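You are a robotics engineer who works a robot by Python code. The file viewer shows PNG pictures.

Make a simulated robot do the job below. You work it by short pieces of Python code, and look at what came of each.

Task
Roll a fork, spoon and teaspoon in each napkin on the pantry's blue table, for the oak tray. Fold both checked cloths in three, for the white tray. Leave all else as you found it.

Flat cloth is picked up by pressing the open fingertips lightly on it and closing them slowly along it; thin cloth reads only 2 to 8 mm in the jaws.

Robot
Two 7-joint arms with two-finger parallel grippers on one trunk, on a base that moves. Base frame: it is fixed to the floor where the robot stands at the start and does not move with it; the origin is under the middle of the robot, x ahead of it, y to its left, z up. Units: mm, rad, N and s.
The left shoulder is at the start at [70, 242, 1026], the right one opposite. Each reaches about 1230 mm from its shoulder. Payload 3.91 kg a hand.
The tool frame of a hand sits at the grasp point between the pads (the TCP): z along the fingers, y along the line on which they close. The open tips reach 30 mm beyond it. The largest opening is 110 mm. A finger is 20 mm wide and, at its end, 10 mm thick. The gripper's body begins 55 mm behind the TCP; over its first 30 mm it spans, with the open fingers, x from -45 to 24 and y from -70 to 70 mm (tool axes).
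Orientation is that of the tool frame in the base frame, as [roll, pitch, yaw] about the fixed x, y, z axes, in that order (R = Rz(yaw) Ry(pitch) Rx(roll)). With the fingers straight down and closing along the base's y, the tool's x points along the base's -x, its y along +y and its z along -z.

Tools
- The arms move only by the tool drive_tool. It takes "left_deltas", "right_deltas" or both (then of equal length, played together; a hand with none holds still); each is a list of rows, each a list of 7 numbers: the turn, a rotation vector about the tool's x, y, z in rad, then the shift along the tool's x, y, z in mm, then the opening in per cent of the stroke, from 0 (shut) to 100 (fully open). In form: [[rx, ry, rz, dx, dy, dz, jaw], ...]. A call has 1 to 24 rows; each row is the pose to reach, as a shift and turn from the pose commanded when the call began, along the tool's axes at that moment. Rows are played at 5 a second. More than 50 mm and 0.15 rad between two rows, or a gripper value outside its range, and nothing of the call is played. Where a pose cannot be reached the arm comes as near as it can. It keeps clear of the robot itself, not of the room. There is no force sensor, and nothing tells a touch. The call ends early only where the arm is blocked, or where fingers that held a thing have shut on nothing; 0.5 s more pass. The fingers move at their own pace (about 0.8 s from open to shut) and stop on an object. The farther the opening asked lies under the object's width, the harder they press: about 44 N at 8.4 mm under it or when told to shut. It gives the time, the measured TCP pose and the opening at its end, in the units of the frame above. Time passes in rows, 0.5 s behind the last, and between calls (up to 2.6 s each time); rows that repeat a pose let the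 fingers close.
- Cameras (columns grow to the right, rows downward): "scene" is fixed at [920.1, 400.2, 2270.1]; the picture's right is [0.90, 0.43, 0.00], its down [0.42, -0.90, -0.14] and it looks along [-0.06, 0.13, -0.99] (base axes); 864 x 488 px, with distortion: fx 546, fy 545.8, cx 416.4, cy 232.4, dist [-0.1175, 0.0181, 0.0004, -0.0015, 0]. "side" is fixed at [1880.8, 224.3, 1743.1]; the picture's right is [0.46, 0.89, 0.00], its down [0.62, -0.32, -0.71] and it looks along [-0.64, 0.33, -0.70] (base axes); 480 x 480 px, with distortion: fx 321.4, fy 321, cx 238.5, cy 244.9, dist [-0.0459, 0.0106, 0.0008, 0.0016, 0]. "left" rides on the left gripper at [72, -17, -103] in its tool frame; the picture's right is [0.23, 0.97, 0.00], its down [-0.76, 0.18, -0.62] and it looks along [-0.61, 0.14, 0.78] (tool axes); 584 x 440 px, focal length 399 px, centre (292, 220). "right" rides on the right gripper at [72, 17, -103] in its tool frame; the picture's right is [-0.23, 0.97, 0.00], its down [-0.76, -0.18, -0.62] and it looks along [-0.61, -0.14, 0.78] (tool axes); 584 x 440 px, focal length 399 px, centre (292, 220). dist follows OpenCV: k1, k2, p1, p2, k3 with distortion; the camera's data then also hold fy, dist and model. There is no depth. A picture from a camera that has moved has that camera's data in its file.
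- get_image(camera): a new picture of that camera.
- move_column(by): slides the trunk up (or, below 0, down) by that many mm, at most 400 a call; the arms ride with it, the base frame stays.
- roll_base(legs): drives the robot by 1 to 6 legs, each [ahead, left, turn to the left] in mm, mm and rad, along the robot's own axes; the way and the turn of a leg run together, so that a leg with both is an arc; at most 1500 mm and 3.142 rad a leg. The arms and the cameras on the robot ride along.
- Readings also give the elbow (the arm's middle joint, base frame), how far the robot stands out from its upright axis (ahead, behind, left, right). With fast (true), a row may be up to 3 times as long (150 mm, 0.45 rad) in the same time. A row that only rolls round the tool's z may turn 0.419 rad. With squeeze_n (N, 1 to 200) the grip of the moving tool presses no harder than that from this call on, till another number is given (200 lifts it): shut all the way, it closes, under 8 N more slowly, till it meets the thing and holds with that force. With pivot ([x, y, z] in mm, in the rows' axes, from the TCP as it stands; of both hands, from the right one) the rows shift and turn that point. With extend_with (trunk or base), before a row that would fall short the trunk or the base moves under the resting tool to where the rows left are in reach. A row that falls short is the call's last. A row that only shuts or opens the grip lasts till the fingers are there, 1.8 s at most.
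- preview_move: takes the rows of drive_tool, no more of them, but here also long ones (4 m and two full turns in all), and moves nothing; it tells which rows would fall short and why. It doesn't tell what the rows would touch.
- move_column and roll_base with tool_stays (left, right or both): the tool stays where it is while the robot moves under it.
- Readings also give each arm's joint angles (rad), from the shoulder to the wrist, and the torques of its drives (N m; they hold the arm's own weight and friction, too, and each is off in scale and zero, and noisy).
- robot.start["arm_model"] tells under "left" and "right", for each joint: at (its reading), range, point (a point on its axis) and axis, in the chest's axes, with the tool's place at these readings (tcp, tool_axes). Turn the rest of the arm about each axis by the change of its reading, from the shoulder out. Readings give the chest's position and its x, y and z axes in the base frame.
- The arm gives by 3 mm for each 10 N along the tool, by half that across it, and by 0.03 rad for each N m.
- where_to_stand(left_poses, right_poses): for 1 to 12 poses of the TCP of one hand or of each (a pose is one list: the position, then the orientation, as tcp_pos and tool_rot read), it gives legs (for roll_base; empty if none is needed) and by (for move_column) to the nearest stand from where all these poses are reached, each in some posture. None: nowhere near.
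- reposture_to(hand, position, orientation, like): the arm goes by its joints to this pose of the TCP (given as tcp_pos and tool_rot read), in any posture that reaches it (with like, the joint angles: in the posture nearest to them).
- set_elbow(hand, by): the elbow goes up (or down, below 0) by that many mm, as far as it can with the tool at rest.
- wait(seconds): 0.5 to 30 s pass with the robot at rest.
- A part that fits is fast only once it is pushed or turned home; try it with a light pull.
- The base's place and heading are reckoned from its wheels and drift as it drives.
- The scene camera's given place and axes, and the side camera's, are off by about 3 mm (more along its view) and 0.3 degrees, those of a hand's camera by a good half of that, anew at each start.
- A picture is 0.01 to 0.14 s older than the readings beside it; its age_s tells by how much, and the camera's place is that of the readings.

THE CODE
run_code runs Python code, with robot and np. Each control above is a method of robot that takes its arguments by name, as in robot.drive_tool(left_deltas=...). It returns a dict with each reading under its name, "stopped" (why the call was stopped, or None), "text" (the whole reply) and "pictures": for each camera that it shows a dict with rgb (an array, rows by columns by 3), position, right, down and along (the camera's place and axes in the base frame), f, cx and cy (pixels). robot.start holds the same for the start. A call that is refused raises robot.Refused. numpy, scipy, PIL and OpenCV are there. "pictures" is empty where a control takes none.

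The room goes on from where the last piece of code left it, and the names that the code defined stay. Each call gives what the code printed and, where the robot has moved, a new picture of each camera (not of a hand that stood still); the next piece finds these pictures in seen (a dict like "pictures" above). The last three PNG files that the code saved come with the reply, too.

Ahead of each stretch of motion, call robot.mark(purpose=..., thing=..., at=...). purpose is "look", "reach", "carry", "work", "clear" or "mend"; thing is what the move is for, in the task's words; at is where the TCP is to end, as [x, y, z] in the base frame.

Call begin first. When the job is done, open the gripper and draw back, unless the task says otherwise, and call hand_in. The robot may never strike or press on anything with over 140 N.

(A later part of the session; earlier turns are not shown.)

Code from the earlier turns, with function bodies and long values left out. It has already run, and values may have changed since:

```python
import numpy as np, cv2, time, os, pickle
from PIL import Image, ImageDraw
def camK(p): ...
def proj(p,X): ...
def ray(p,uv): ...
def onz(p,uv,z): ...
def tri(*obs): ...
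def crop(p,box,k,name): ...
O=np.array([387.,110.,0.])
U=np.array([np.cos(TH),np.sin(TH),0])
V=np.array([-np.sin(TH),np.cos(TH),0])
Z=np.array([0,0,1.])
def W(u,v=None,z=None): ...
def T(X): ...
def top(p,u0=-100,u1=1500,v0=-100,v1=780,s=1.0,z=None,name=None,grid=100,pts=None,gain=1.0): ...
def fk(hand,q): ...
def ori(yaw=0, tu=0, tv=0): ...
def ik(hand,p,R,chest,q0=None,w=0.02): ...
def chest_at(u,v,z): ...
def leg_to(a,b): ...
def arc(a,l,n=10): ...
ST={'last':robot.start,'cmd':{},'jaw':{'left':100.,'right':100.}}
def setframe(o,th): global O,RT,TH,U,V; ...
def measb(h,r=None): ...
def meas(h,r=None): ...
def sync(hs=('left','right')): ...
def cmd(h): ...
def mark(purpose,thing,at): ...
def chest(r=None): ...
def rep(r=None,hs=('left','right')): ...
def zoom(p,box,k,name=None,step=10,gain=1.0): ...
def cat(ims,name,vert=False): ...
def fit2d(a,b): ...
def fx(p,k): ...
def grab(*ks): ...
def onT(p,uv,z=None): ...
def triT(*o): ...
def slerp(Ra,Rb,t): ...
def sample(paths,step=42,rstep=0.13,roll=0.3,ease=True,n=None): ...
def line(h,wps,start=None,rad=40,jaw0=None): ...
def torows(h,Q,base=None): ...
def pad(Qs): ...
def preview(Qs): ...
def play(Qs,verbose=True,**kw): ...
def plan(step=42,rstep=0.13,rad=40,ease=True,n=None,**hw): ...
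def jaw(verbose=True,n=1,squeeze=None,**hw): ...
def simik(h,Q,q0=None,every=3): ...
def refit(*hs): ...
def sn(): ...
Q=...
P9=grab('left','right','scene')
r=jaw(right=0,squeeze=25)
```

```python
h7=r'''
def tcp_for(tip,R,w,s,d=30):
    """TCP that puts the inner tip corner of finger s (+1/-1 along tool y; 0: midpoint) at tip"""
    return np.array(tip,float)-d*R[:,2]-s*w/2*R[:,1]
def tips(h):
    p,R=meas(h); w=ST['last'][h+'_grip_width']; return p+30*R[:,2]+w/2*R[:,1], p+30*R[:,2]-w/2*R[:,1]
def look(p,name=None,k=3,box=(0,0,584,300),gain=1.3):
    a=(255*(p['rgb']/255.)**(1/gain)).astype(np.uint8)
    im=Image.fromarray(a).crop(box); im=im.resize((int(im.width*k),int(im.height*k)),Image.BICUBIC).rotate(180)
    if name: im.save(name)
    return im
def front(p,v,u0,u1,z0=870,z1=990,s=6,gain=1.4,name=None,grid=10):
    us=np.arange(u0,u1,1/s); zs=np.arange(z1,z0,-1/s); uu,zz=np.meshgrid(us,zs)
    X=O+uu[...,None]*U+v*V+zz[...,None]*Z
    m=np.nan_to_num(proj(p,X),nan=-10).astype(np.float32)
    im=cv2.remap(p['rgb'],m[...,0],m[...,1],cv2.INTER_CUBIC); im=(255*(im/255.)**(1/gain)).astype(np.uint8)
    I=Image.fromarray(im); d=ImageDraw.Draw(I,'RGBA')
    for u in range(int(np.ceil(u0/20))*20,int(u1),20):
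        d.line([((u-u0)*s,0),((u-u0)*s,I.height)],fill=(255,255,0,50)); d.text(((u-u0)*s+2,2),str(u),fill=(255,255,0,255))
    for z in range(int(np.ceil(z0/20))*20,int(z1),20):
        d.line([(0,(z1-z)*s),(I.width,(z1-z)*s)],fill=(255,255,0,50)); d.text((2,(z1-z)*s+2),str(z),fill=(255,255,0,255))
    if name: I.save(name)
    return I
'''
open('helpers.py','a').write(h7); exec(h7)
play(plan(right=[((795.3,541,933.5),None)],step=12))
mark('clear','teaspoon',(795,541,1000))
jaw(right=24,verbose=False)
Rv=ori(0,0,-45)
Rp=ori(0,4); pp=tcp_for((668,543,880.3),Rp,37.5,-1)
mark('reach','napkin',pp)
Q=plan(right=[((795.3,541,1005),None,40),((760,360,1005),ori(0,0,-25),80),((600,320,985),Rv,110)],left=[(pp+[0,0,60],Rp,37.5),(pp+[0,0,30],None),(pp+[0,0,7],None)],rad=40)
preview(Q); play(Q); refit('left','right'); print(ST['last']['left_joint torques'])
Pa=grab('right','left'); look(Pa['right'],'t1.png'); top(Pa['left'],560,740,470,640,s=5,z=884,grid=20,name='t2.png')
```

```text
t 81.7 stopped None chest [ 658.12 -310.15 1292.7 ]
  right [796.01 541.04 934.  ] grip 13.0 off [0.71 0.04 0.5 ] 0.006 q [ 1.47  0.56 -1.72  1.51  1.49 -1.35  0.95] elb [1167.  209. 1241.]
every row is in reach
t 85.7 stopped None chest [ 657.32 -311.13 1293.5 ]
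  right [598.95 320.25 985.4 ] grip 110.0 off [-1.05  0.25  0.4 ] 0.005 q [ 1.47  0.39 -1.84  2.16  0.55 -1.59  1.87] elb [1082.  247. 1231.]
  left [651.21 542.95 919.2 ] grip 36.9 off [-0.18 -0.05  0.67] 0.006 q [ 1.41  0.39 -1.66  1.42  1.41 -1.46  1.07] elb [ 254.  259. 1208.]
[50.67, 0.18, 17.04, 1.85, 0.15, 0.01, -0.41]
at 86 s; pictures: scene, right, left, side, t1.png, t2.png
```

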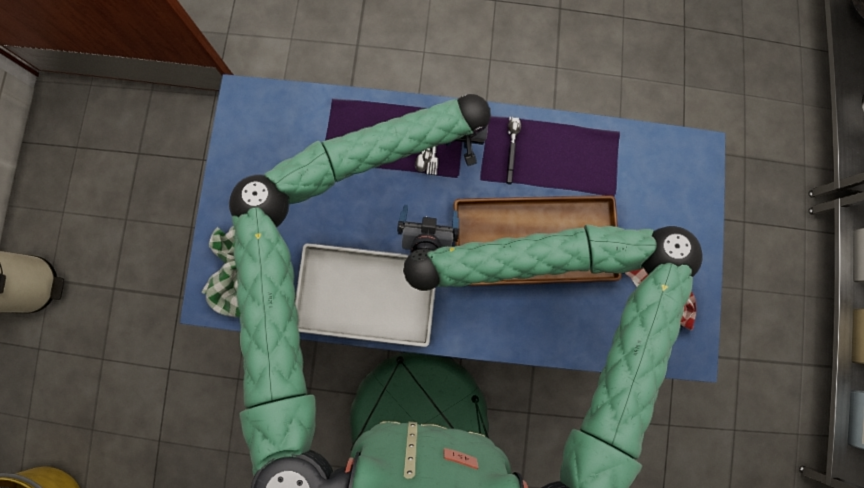

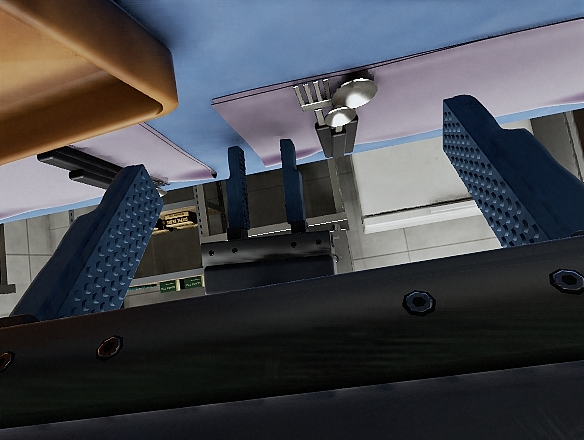

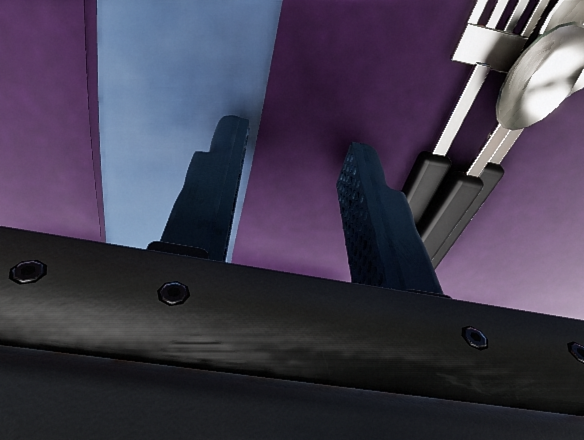

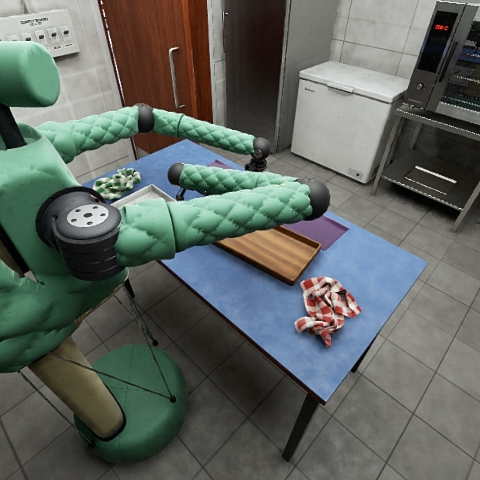

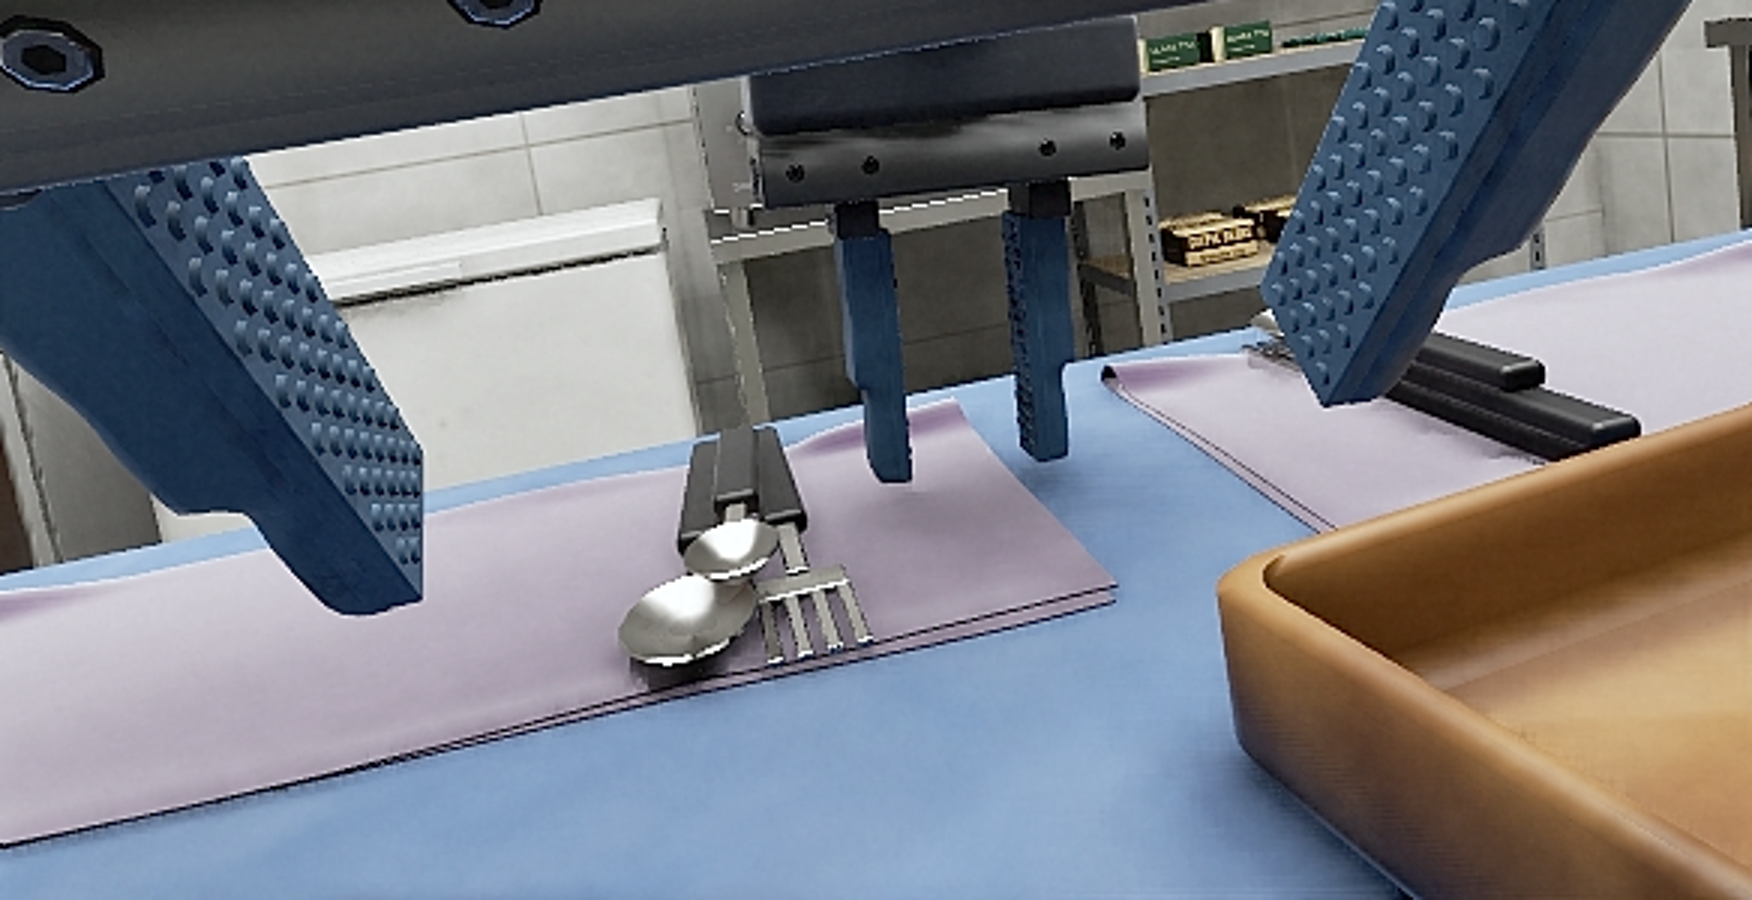

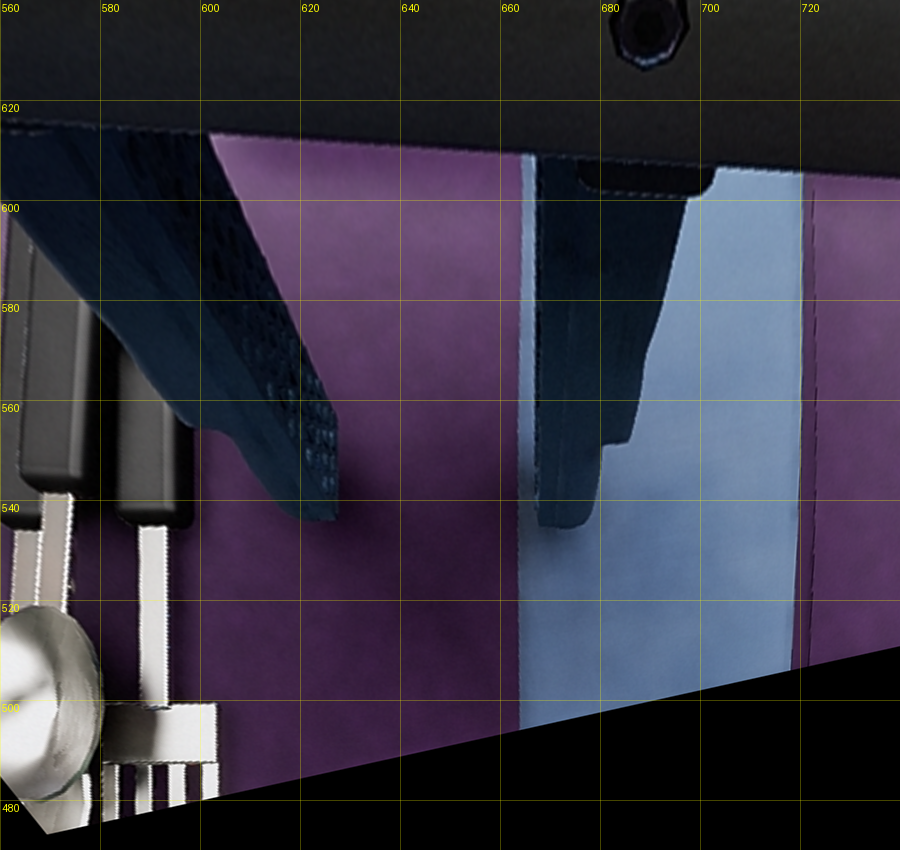

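```python
pp=tcp_for((668.5,543,879.3),Rp,37.5,-1)
play(plan(left=[(pp,Rp,37.5)],step=5)); print(ST['last']['left_joint torques'],tips('left'))
Pa=grab('right','left'); look(Pa['right'],'t1.png',k=8,box=(190,90,370,200))
```

```text
t 86.6 stopped None chest [ 657.36 -311.04 1293.5 ]
  left [651.84 542.92 911.3 ] grip 36.9 off [-0.05 -0.08  0.77] 0.007 q [ 1.4   0.39 -1.66  1.41  1.4  -1.45  1.06] elb [ 255.  259. 1203.]
[50.56, 0.1, 17.52, 2.56, 0.13, 0.11, -0.35] (array([631.41, 542.72, 882.62]), array([668.23, 542.71, 880.12]))
at 87 s; pictures: scene, left, side, t1.png
```

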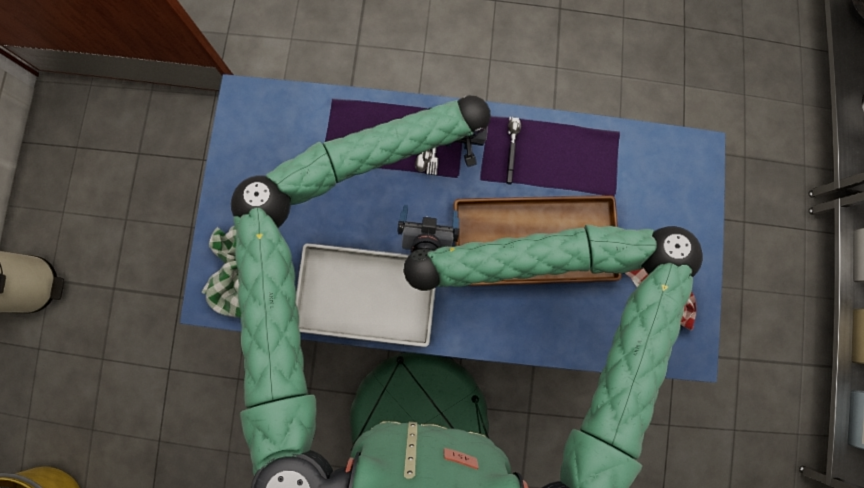

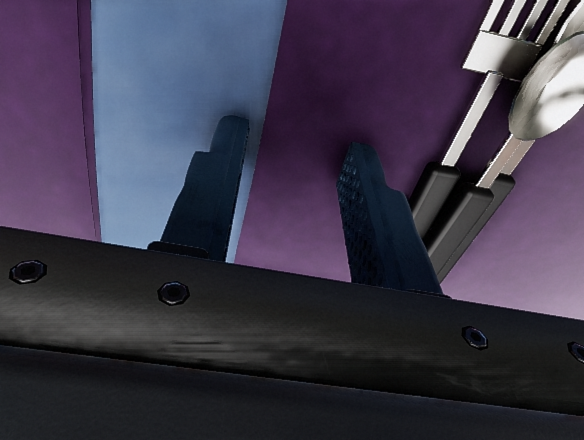

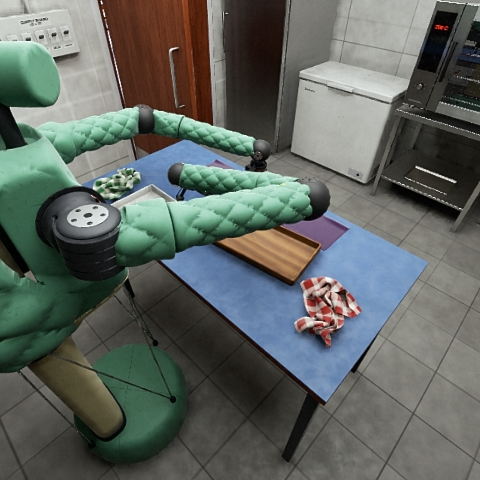

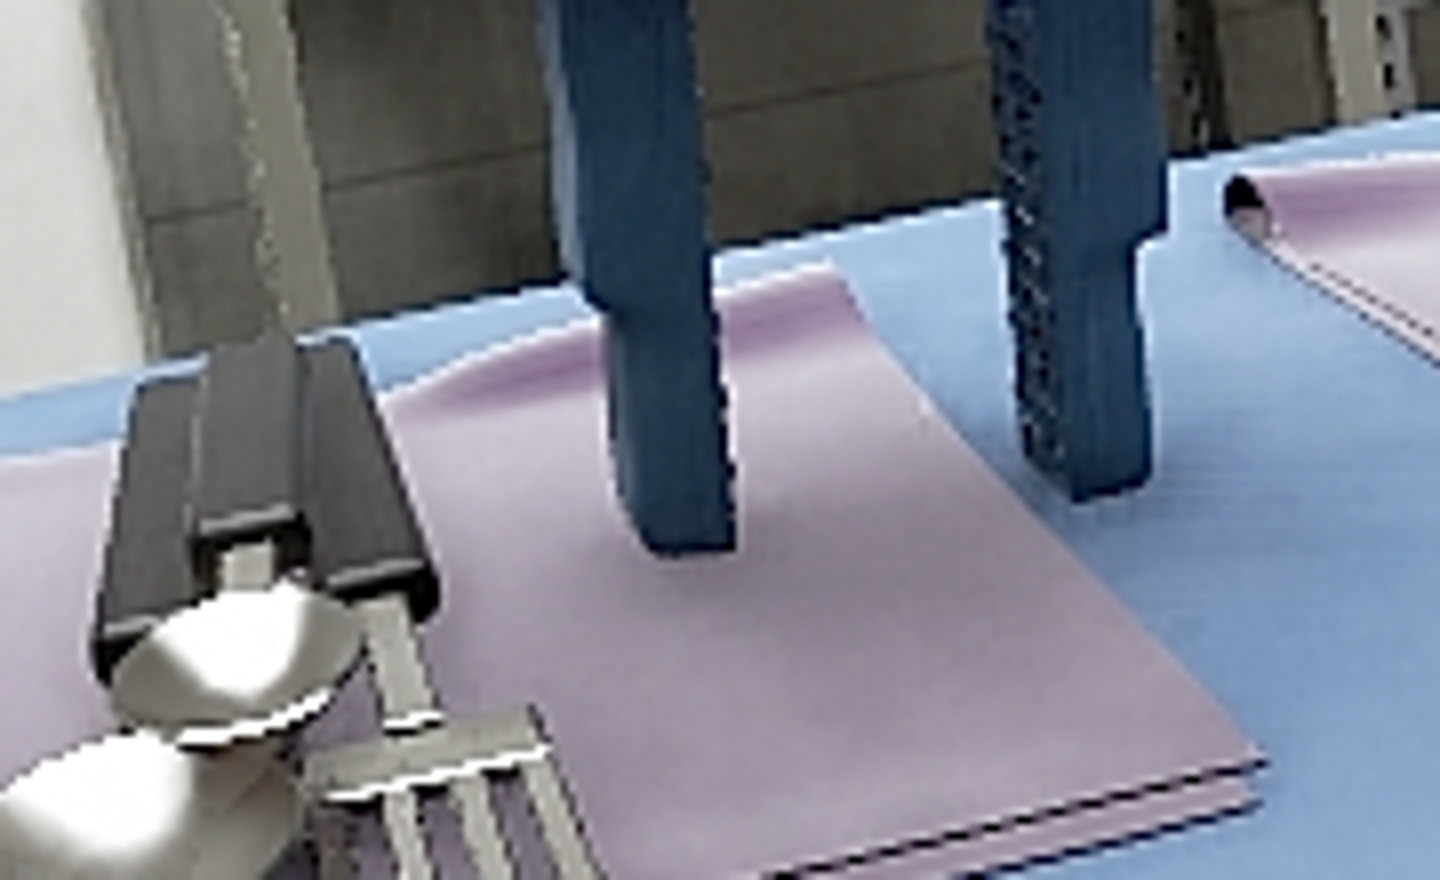

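```python
def unlook(x,y,k=8,box=(190,90,370,200)): return (box[2]-x/k-.5, box[3]-y/k-.5)
for z in (878,880,882,884):
    print(z,'edge R',onT(Pa['right'],unlook(1100,578),z),'edge L',onT(Pa['left'],(275,55),z))
print('fork corner',triT((Pa['right'],unlook(533,706)),(Pa['left'],(462,68))))
print('tip in right cam',proj(Pa['right'],W(tips('left')[1]+[0,-10,0])),unlook(1075,503))
pp=tcp_for((668.5,543,877.3),Rp,37.5,-1)
play({'left':[(pp,Rp,37.5)]}); print(ST['last']['left_joint torques'],tips('left'))
```

```text
878 edge R [669.52 520.23 878.  ] edge L [663.41 510.06 878.  ]
880 edge R [668.17 515.21 880.  ] edge L [663.6  509.49 880.  ]
882 edge R [666.82 510.2  882.  ] edge L [663.79 508.92 882.  ]
884 edge R [665.48 505.19 884.  ] edge L [663.98 508.35 884.  ]
fork corner (array([604.64, 498.93, 886.37]), [0.4, 0.4])
tip in right cam [238.04 133.71] (235.125, 136.625)
t 87.0 stopped None chest [ 657.35 -311.35 1293.6 ]
  left [651.9 542.8 911.1] grip 36.9 off [ 0.01 -0.2   2.57] 0.005 q [ 1.4   0.39 -1.66  1.41  1.4  -1.45  1.07] elb [ 255.  259. 1203.]
[45.83, -0.39, 13.99, 3.4, 0.53, -0.09, -0.42] (array([631.5 , 542.67, 882.39]), array([668.31, 542.74, 879.94]))
at 87 s; pictures: scene, side
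```

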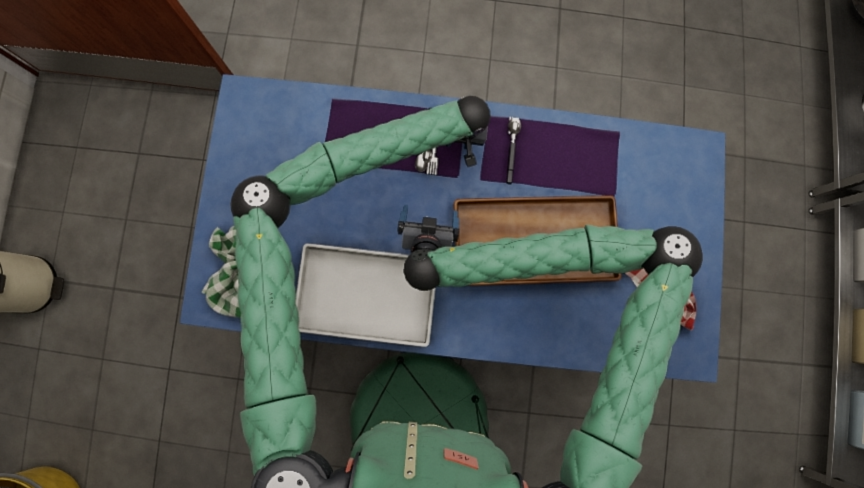

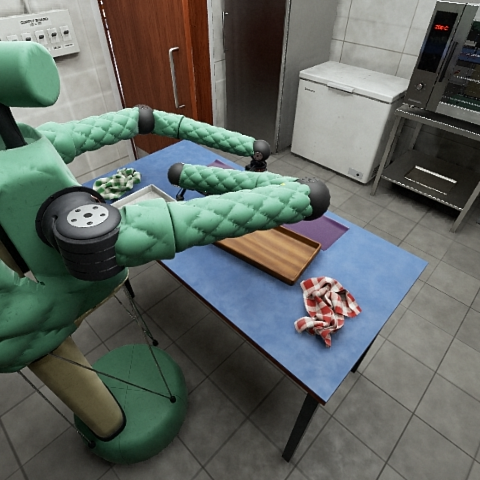

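```python
mark('work','napkin',(636,543,909))
Q=[]
for w in (33.5,29.5,25.5,21.5,17.5,13.5):
    Q.append((tcp_for((631.5+w,543,878.0),Rp,w,-1),Rp,w))
play({'left':Q},squeeze_n=25); print(ST['last']['left_joint torques'],tips('left'))
Pa=grab('right','left'); look(Pa['right'],'t1.png',k=8,box=(190,90,370,200))
```

```text
t 88.7 stopped None chest [ 657.52 -311.74 1294.1 ]
  left [641.32 542.48 910.3 ] grip 13.3 off [ 0.96 -0.52  1.9 ] 0.009 q [ 1.4   0.41 -1.67  1.42  1.4  -1.44  1.06] elb [ 245.  256. 1206.]
[47.26, 2.01, 14.05, 1.48, -0.06, -0.5, -0.34] (array([632.84, 542.44, 880.77]), array([646.11, 542.41, 879.95]))
at 89 s; pictures: scene, left, side, t1.png
```

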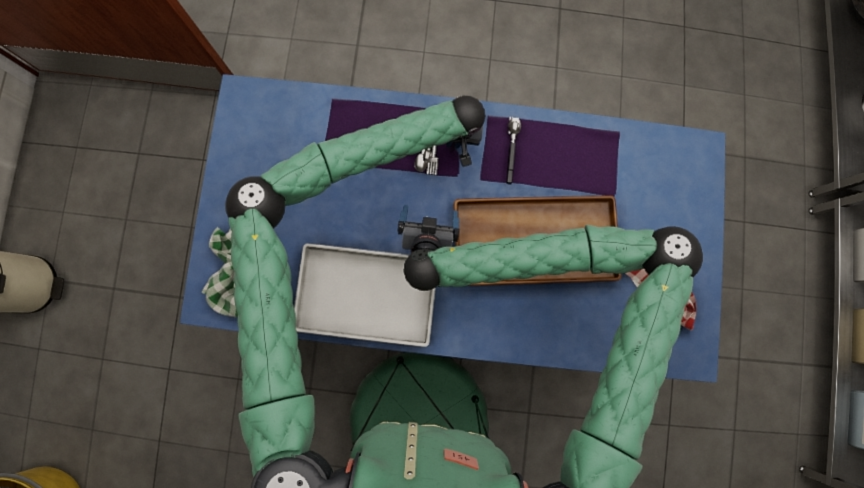

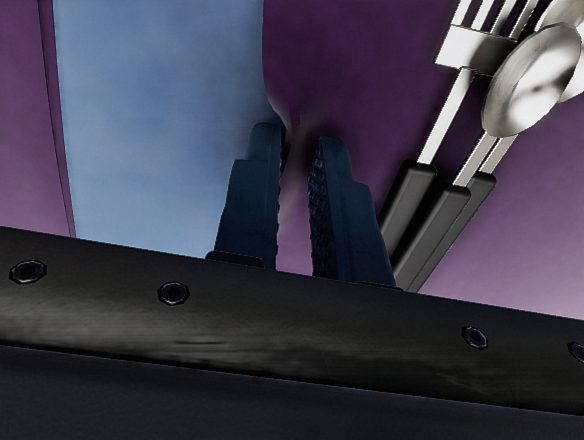

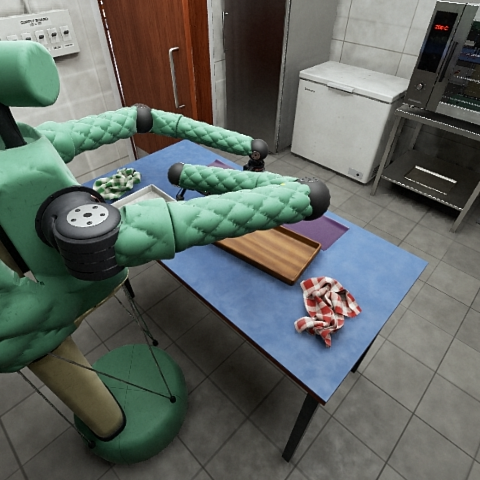

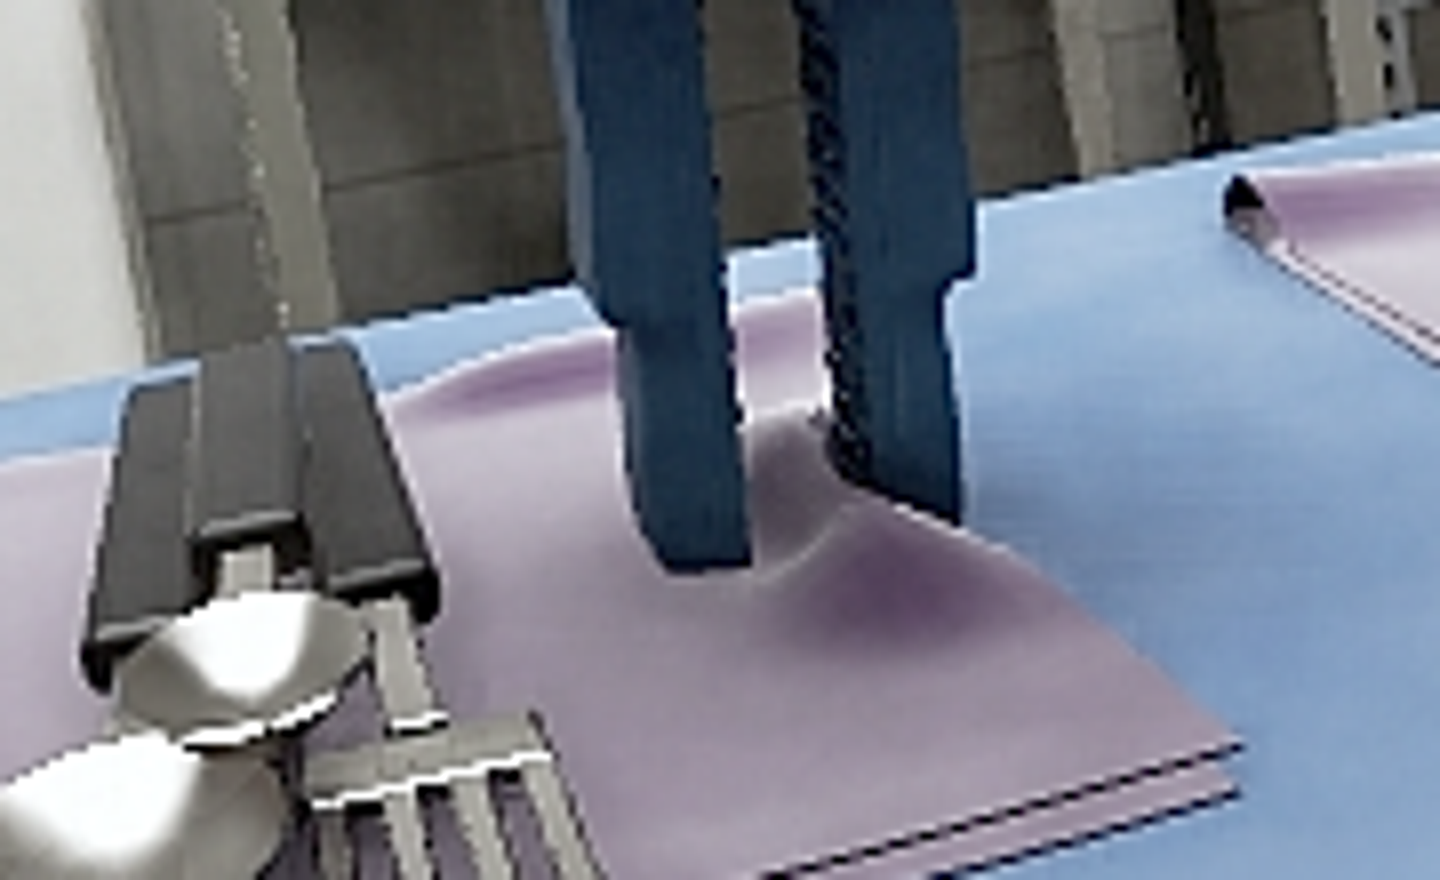

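```python
rep()
p,R=cmd('left')
play({'left':[(p+[0,0,0.8],R,0)]*5},squeeze_n=25)
Rp2=ori(0,0)
play(plan(left=[(tcp_for((630,543,910),Rp2,0,0),Rp2,0)],step=10))
Pa=grab('right','left'); look(Pa['right'],'t1.png',k=7,box=(180,70,420,210))
```

```text
t 88.7 stopped None chest [ 657.52 -311.74 1294.1 ]
  left [641.32 542.48 910.3 ] grip 13.3 off [ 0.96 -0.52  1.9 ] 0.009 q [ 1.4   0.41 -1.67  1.42  1.4  -1.44  1.06] elb [ 245.  256. 1206.]
  right [599.27 320.24 985.3 ] grip 110.0 off [-0.32 -0.03  0.16] 0.004 q [ 1.47  0.39 -1.84  2.16  0.55 -1.59  1.86] elb [1082.  247. 1232.]
t 90.2 stopped None chest [ 657.15 -311.6  1294.  ]
  left [639.27 542.71 910.6 ] grip 2.6 off [-1.09 -0.29  1.4 ] 0.006 q [ 1.4   0.41 -1.67  1.42  1.4  -1.44  1.06] elb [ 245.  256. 1206.]
t 91.5 stopped None chest [ 656.88 -311.18 1294.  ]
  left [629.44 542.11 940.4 ] grip 2.6 off [-0.56 -0.89  0.4 ] 0.003 q [ 1.41  0.46 -1.62  1.47  1.43 -1.43  1.04] elb [ 221.  248. 1213.]
at 92 s; pictures: scene, left, side, t1.png
```

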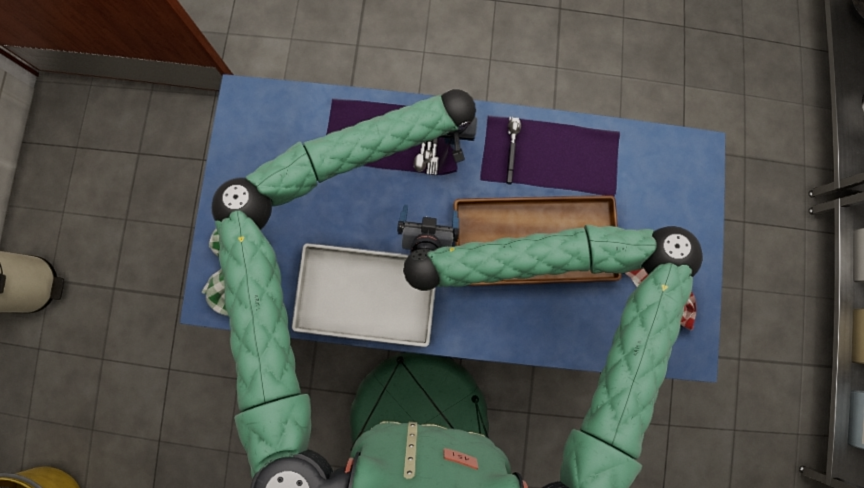

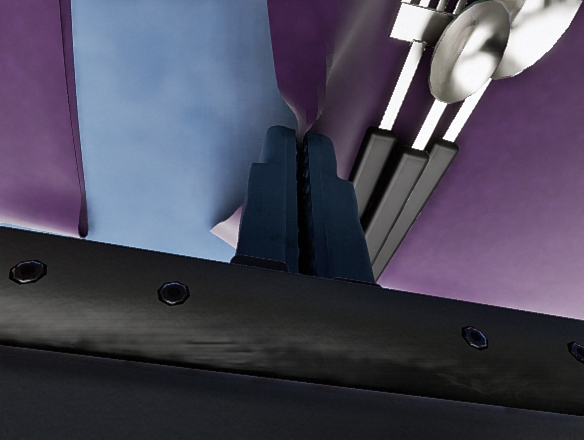

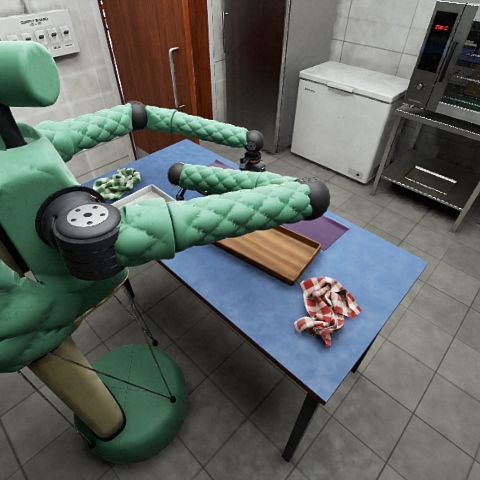

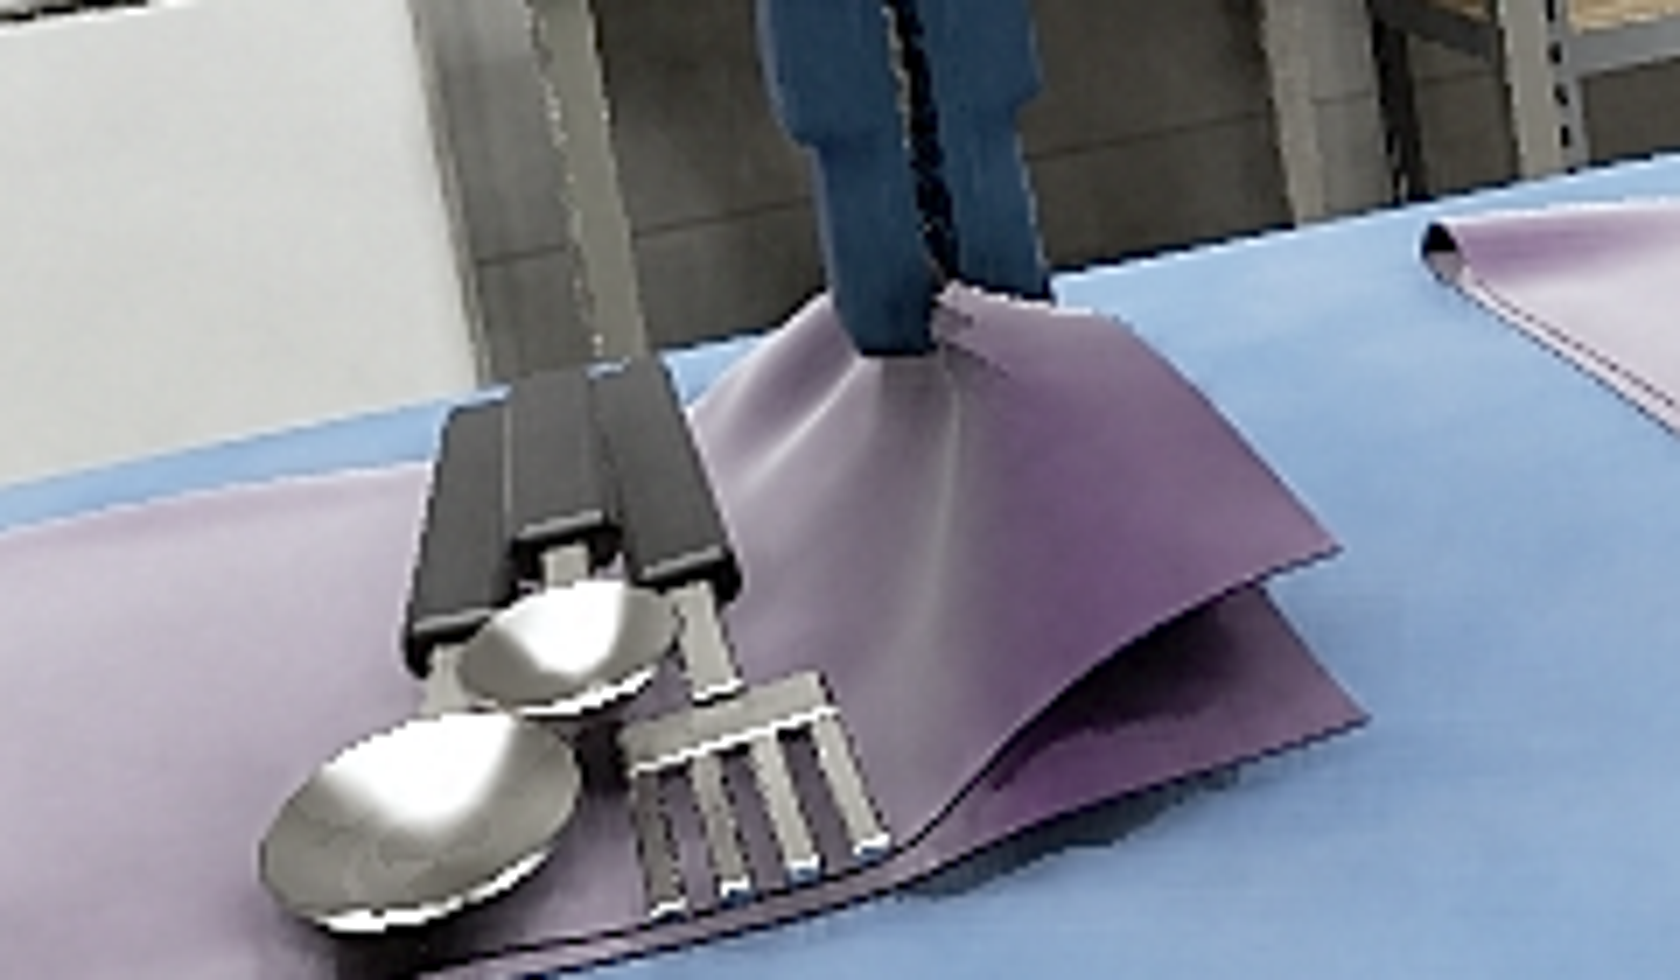

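```python
def tp(u,z,tu,v=543,w=0,s=0,yaw=0):
    R=ori(yaw,tu); return (tcp_for((u,v,z),R,w,s),R)
mark('work','napkin',tp(540,900,-35)[0])
play(plan(left=[tp(615,930,-8),tp(590,940,-18)],step=10,rad=15))
Pa=grab('right','left'); look(Pa['right'],'t1.png',k=7,box=(200,70,440,210))
```

```text
t 93.8 stopped None chest [ 656.14 -311.44 1295.4 ]
  left [579.64 542.26 968.5 ] grip 2.6 off [-1.09 -0.74 -0.03] 0.004 q [ 1.34  0.62 -1.48  1.54  1.57 -1.26  0.9 ] elb [ 142.  205. 1193.]
at 94 s; pictures: scene, left, side, t1.png
```

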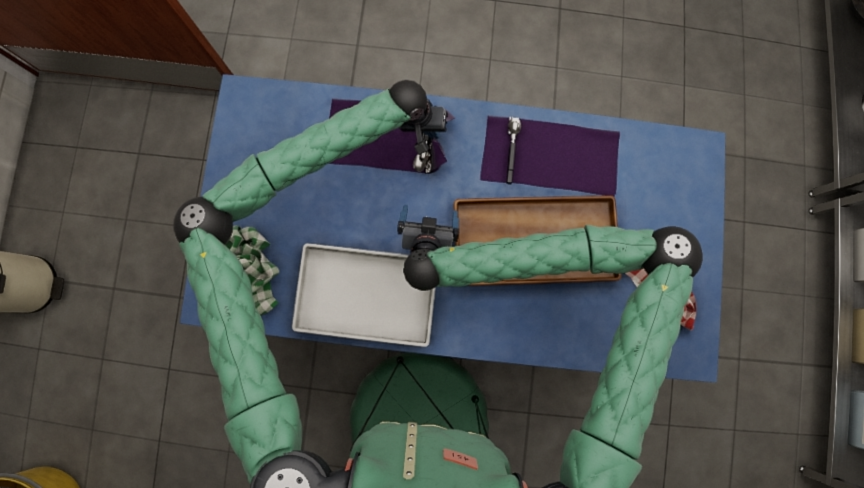

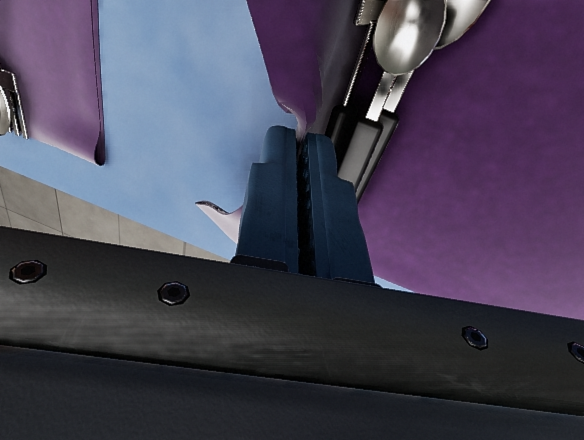

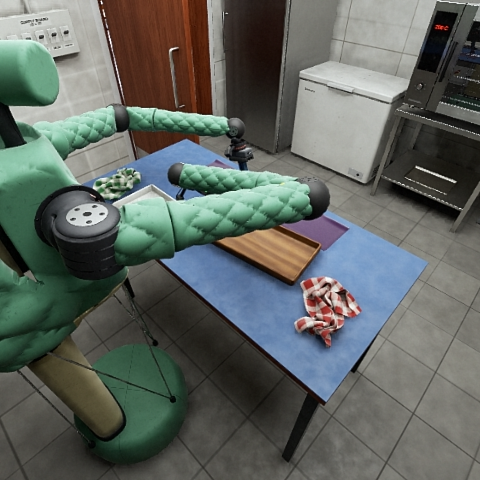

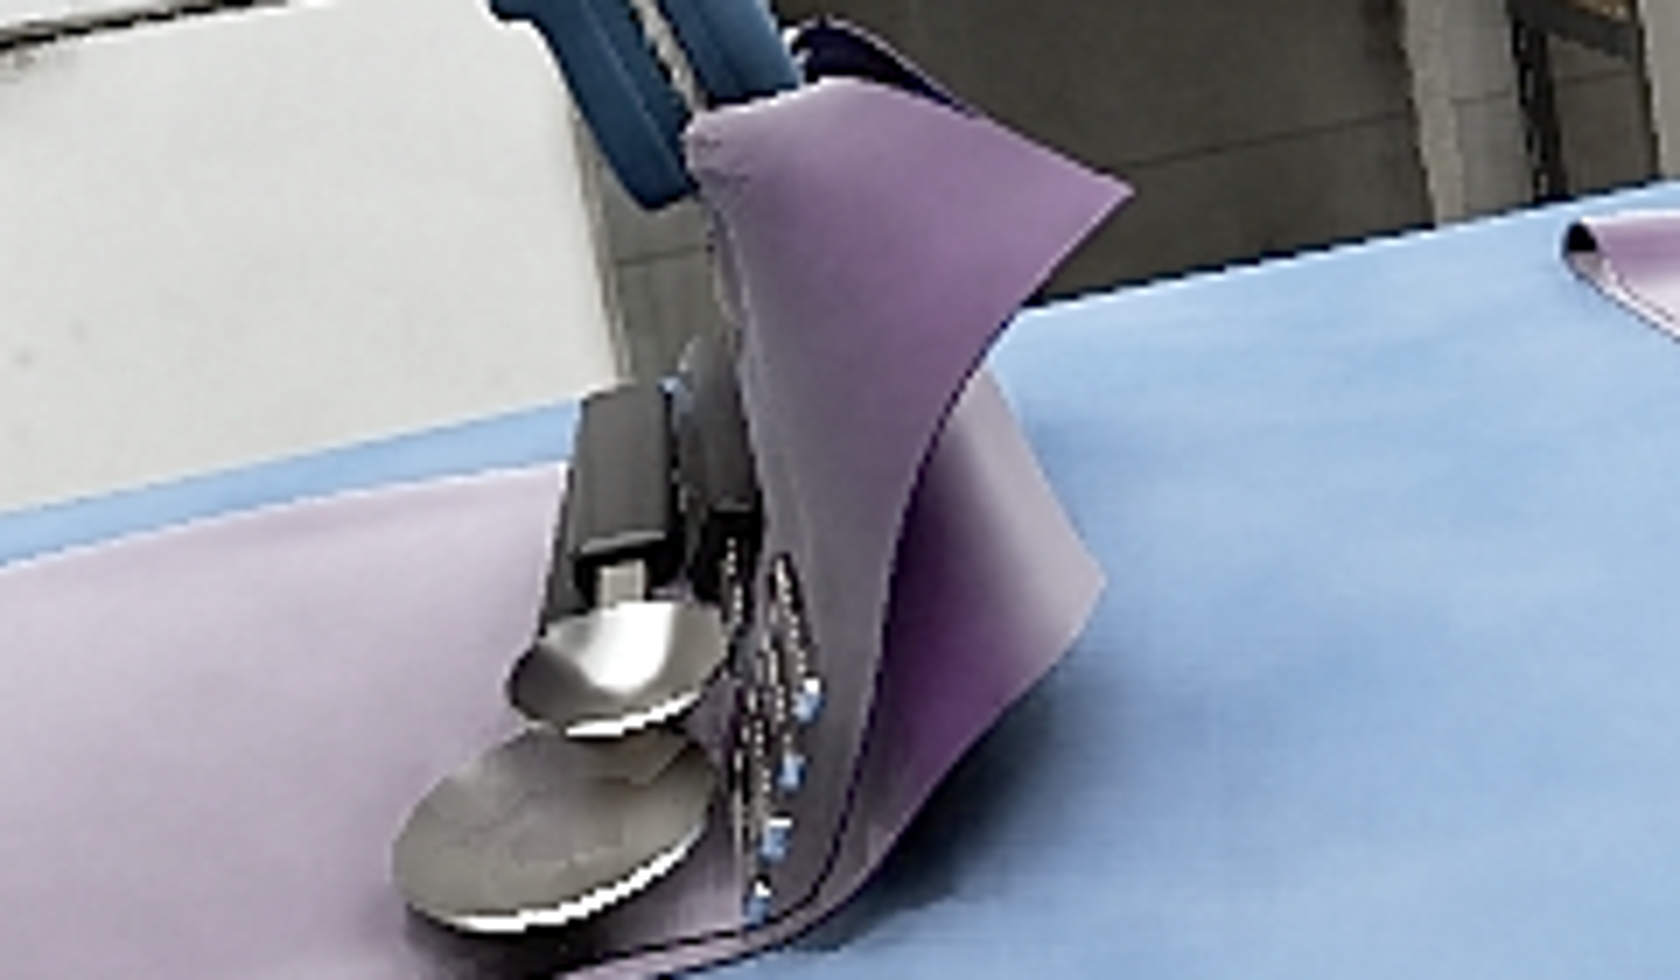

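```python
play(plan(left=[tp(560,935,-38),tp(538,912,-60)],step=10,rad=15))
Pa=grab('right','left'); look(Pa['right'],'t1.png',k=7,box=(220,60,460,200))
```

```text
t 96.4 stopped None chest [ 655.01 -312.19 1294.8 ]
  left [511.02 542.6  926.7 ] grip 2.6 off [-1.  -0.4 -0.3] 0.003 q [ 0.96  0.75 -1.12  1.45  2.11 -1.    0.3 ] elb [  81.  110. 1069.]
at 97 s; pictures: scene, left, side, t1.png
```

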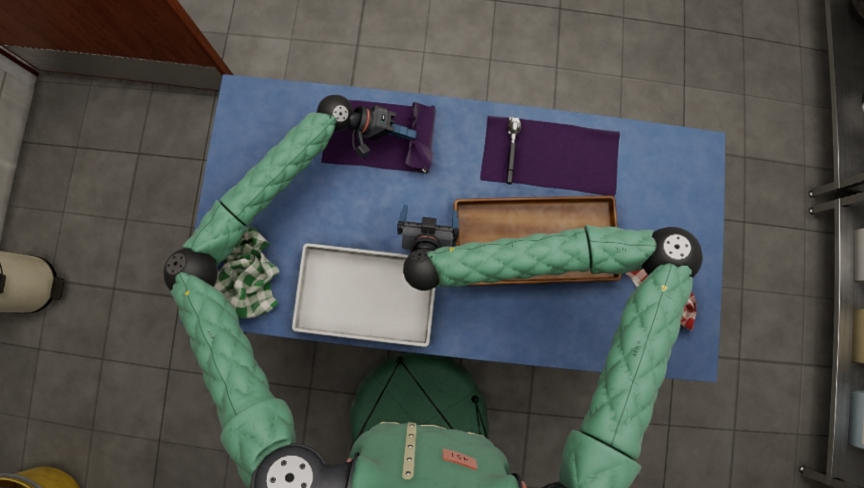

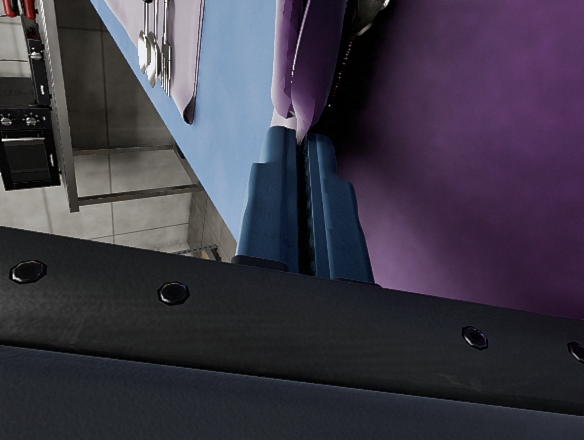

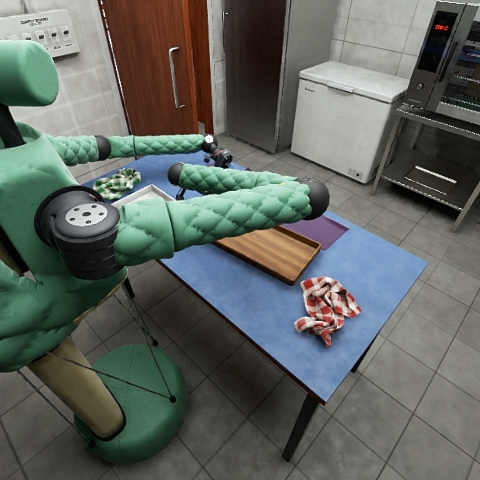

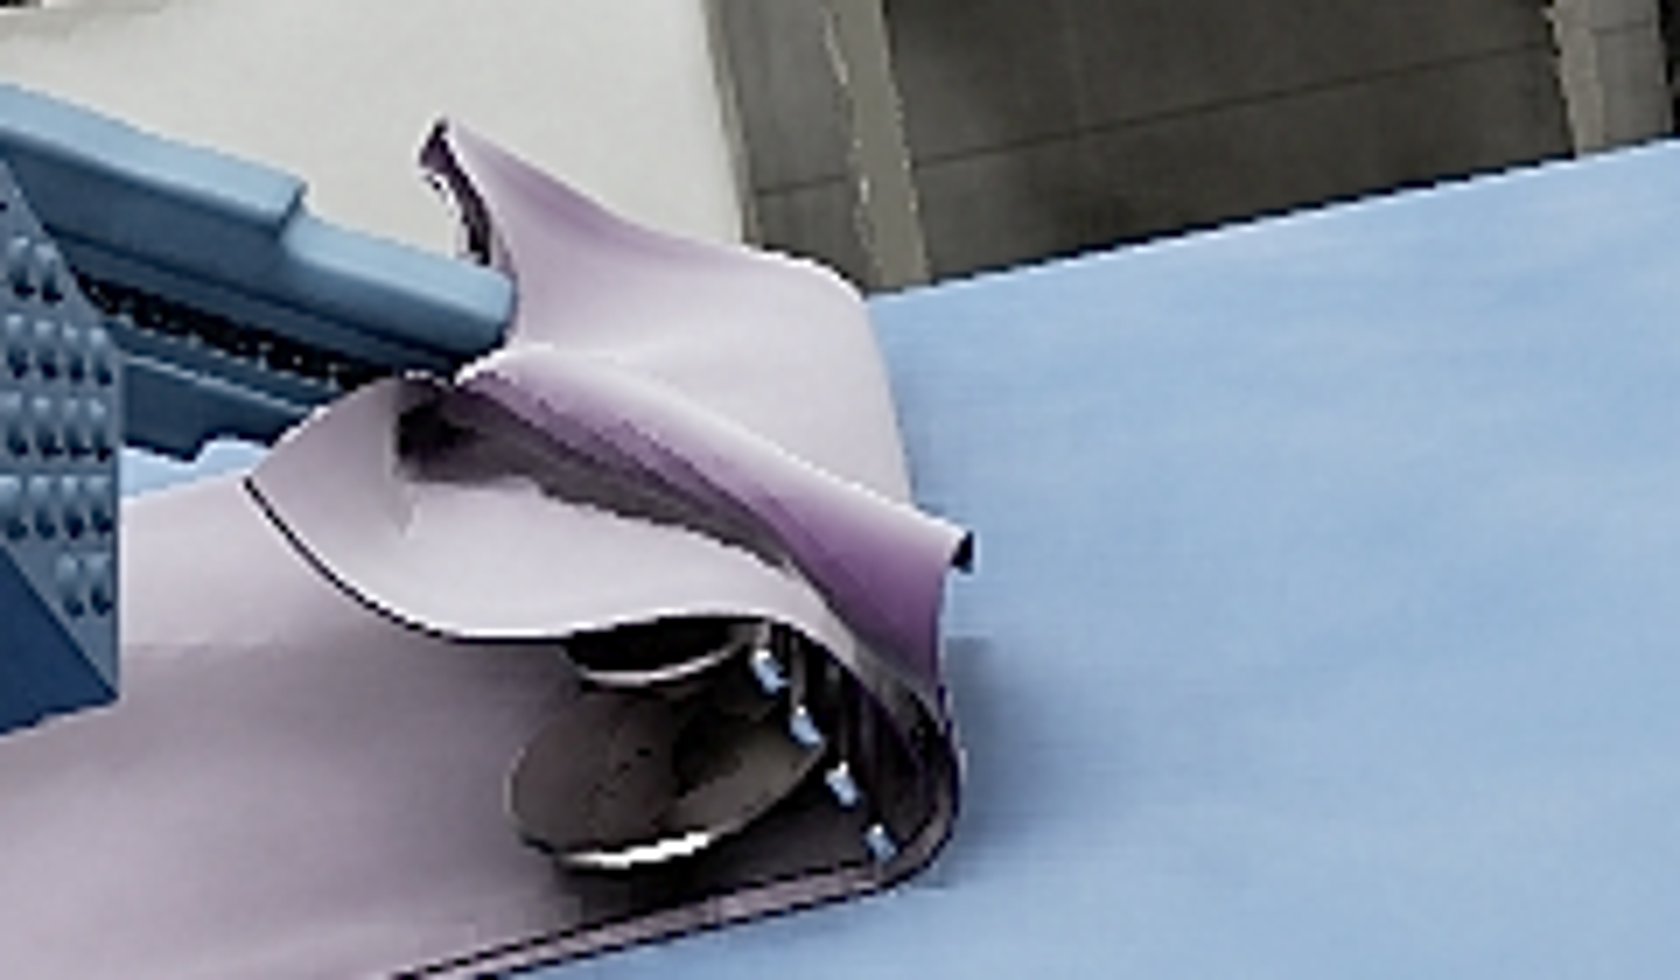

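```python
play(plan(left=[tp(528,902,-60),tp(527,894,-57)],step=8,rad=5),verbose=False)
mark('clear','napkin',tp(500,925,-50)[0])
Q=[(*tp(527,894,-57,w=w,s=1),w) for w in (14,20,20)]
Q+=sample({'left':line('left',[(*tp(505,902,-52,w=20,s=1),20),(*tp(495,940,-40,w=24,s=1),24)],start=Q[-1],rad=10)},step=14)['left']
play({'left':Q})
Pa=grab('right','left','scene'); look(Pa['right'],'t1.png',k=7,box=(220,60,460,200)); top(Pa['scene'],440,660,430,660,s=4,z=900,grid=20,name='t2.png',gain=1.8)
```

```text
t 100.9 stopped None chest [ 654.86 -312.02 1294.7 ]
  left [484.24 542.36 970.1 ] grip 23.4 off [-0.67 -0.64 -0.59] 0.007 q [ 1.18  0.8  -1.3   1.53  1.87 -1.1   0.58] elb [  62.  133. 1149.]
at 101 s; pictures: scene, left, side, t1.png, t2.png
```

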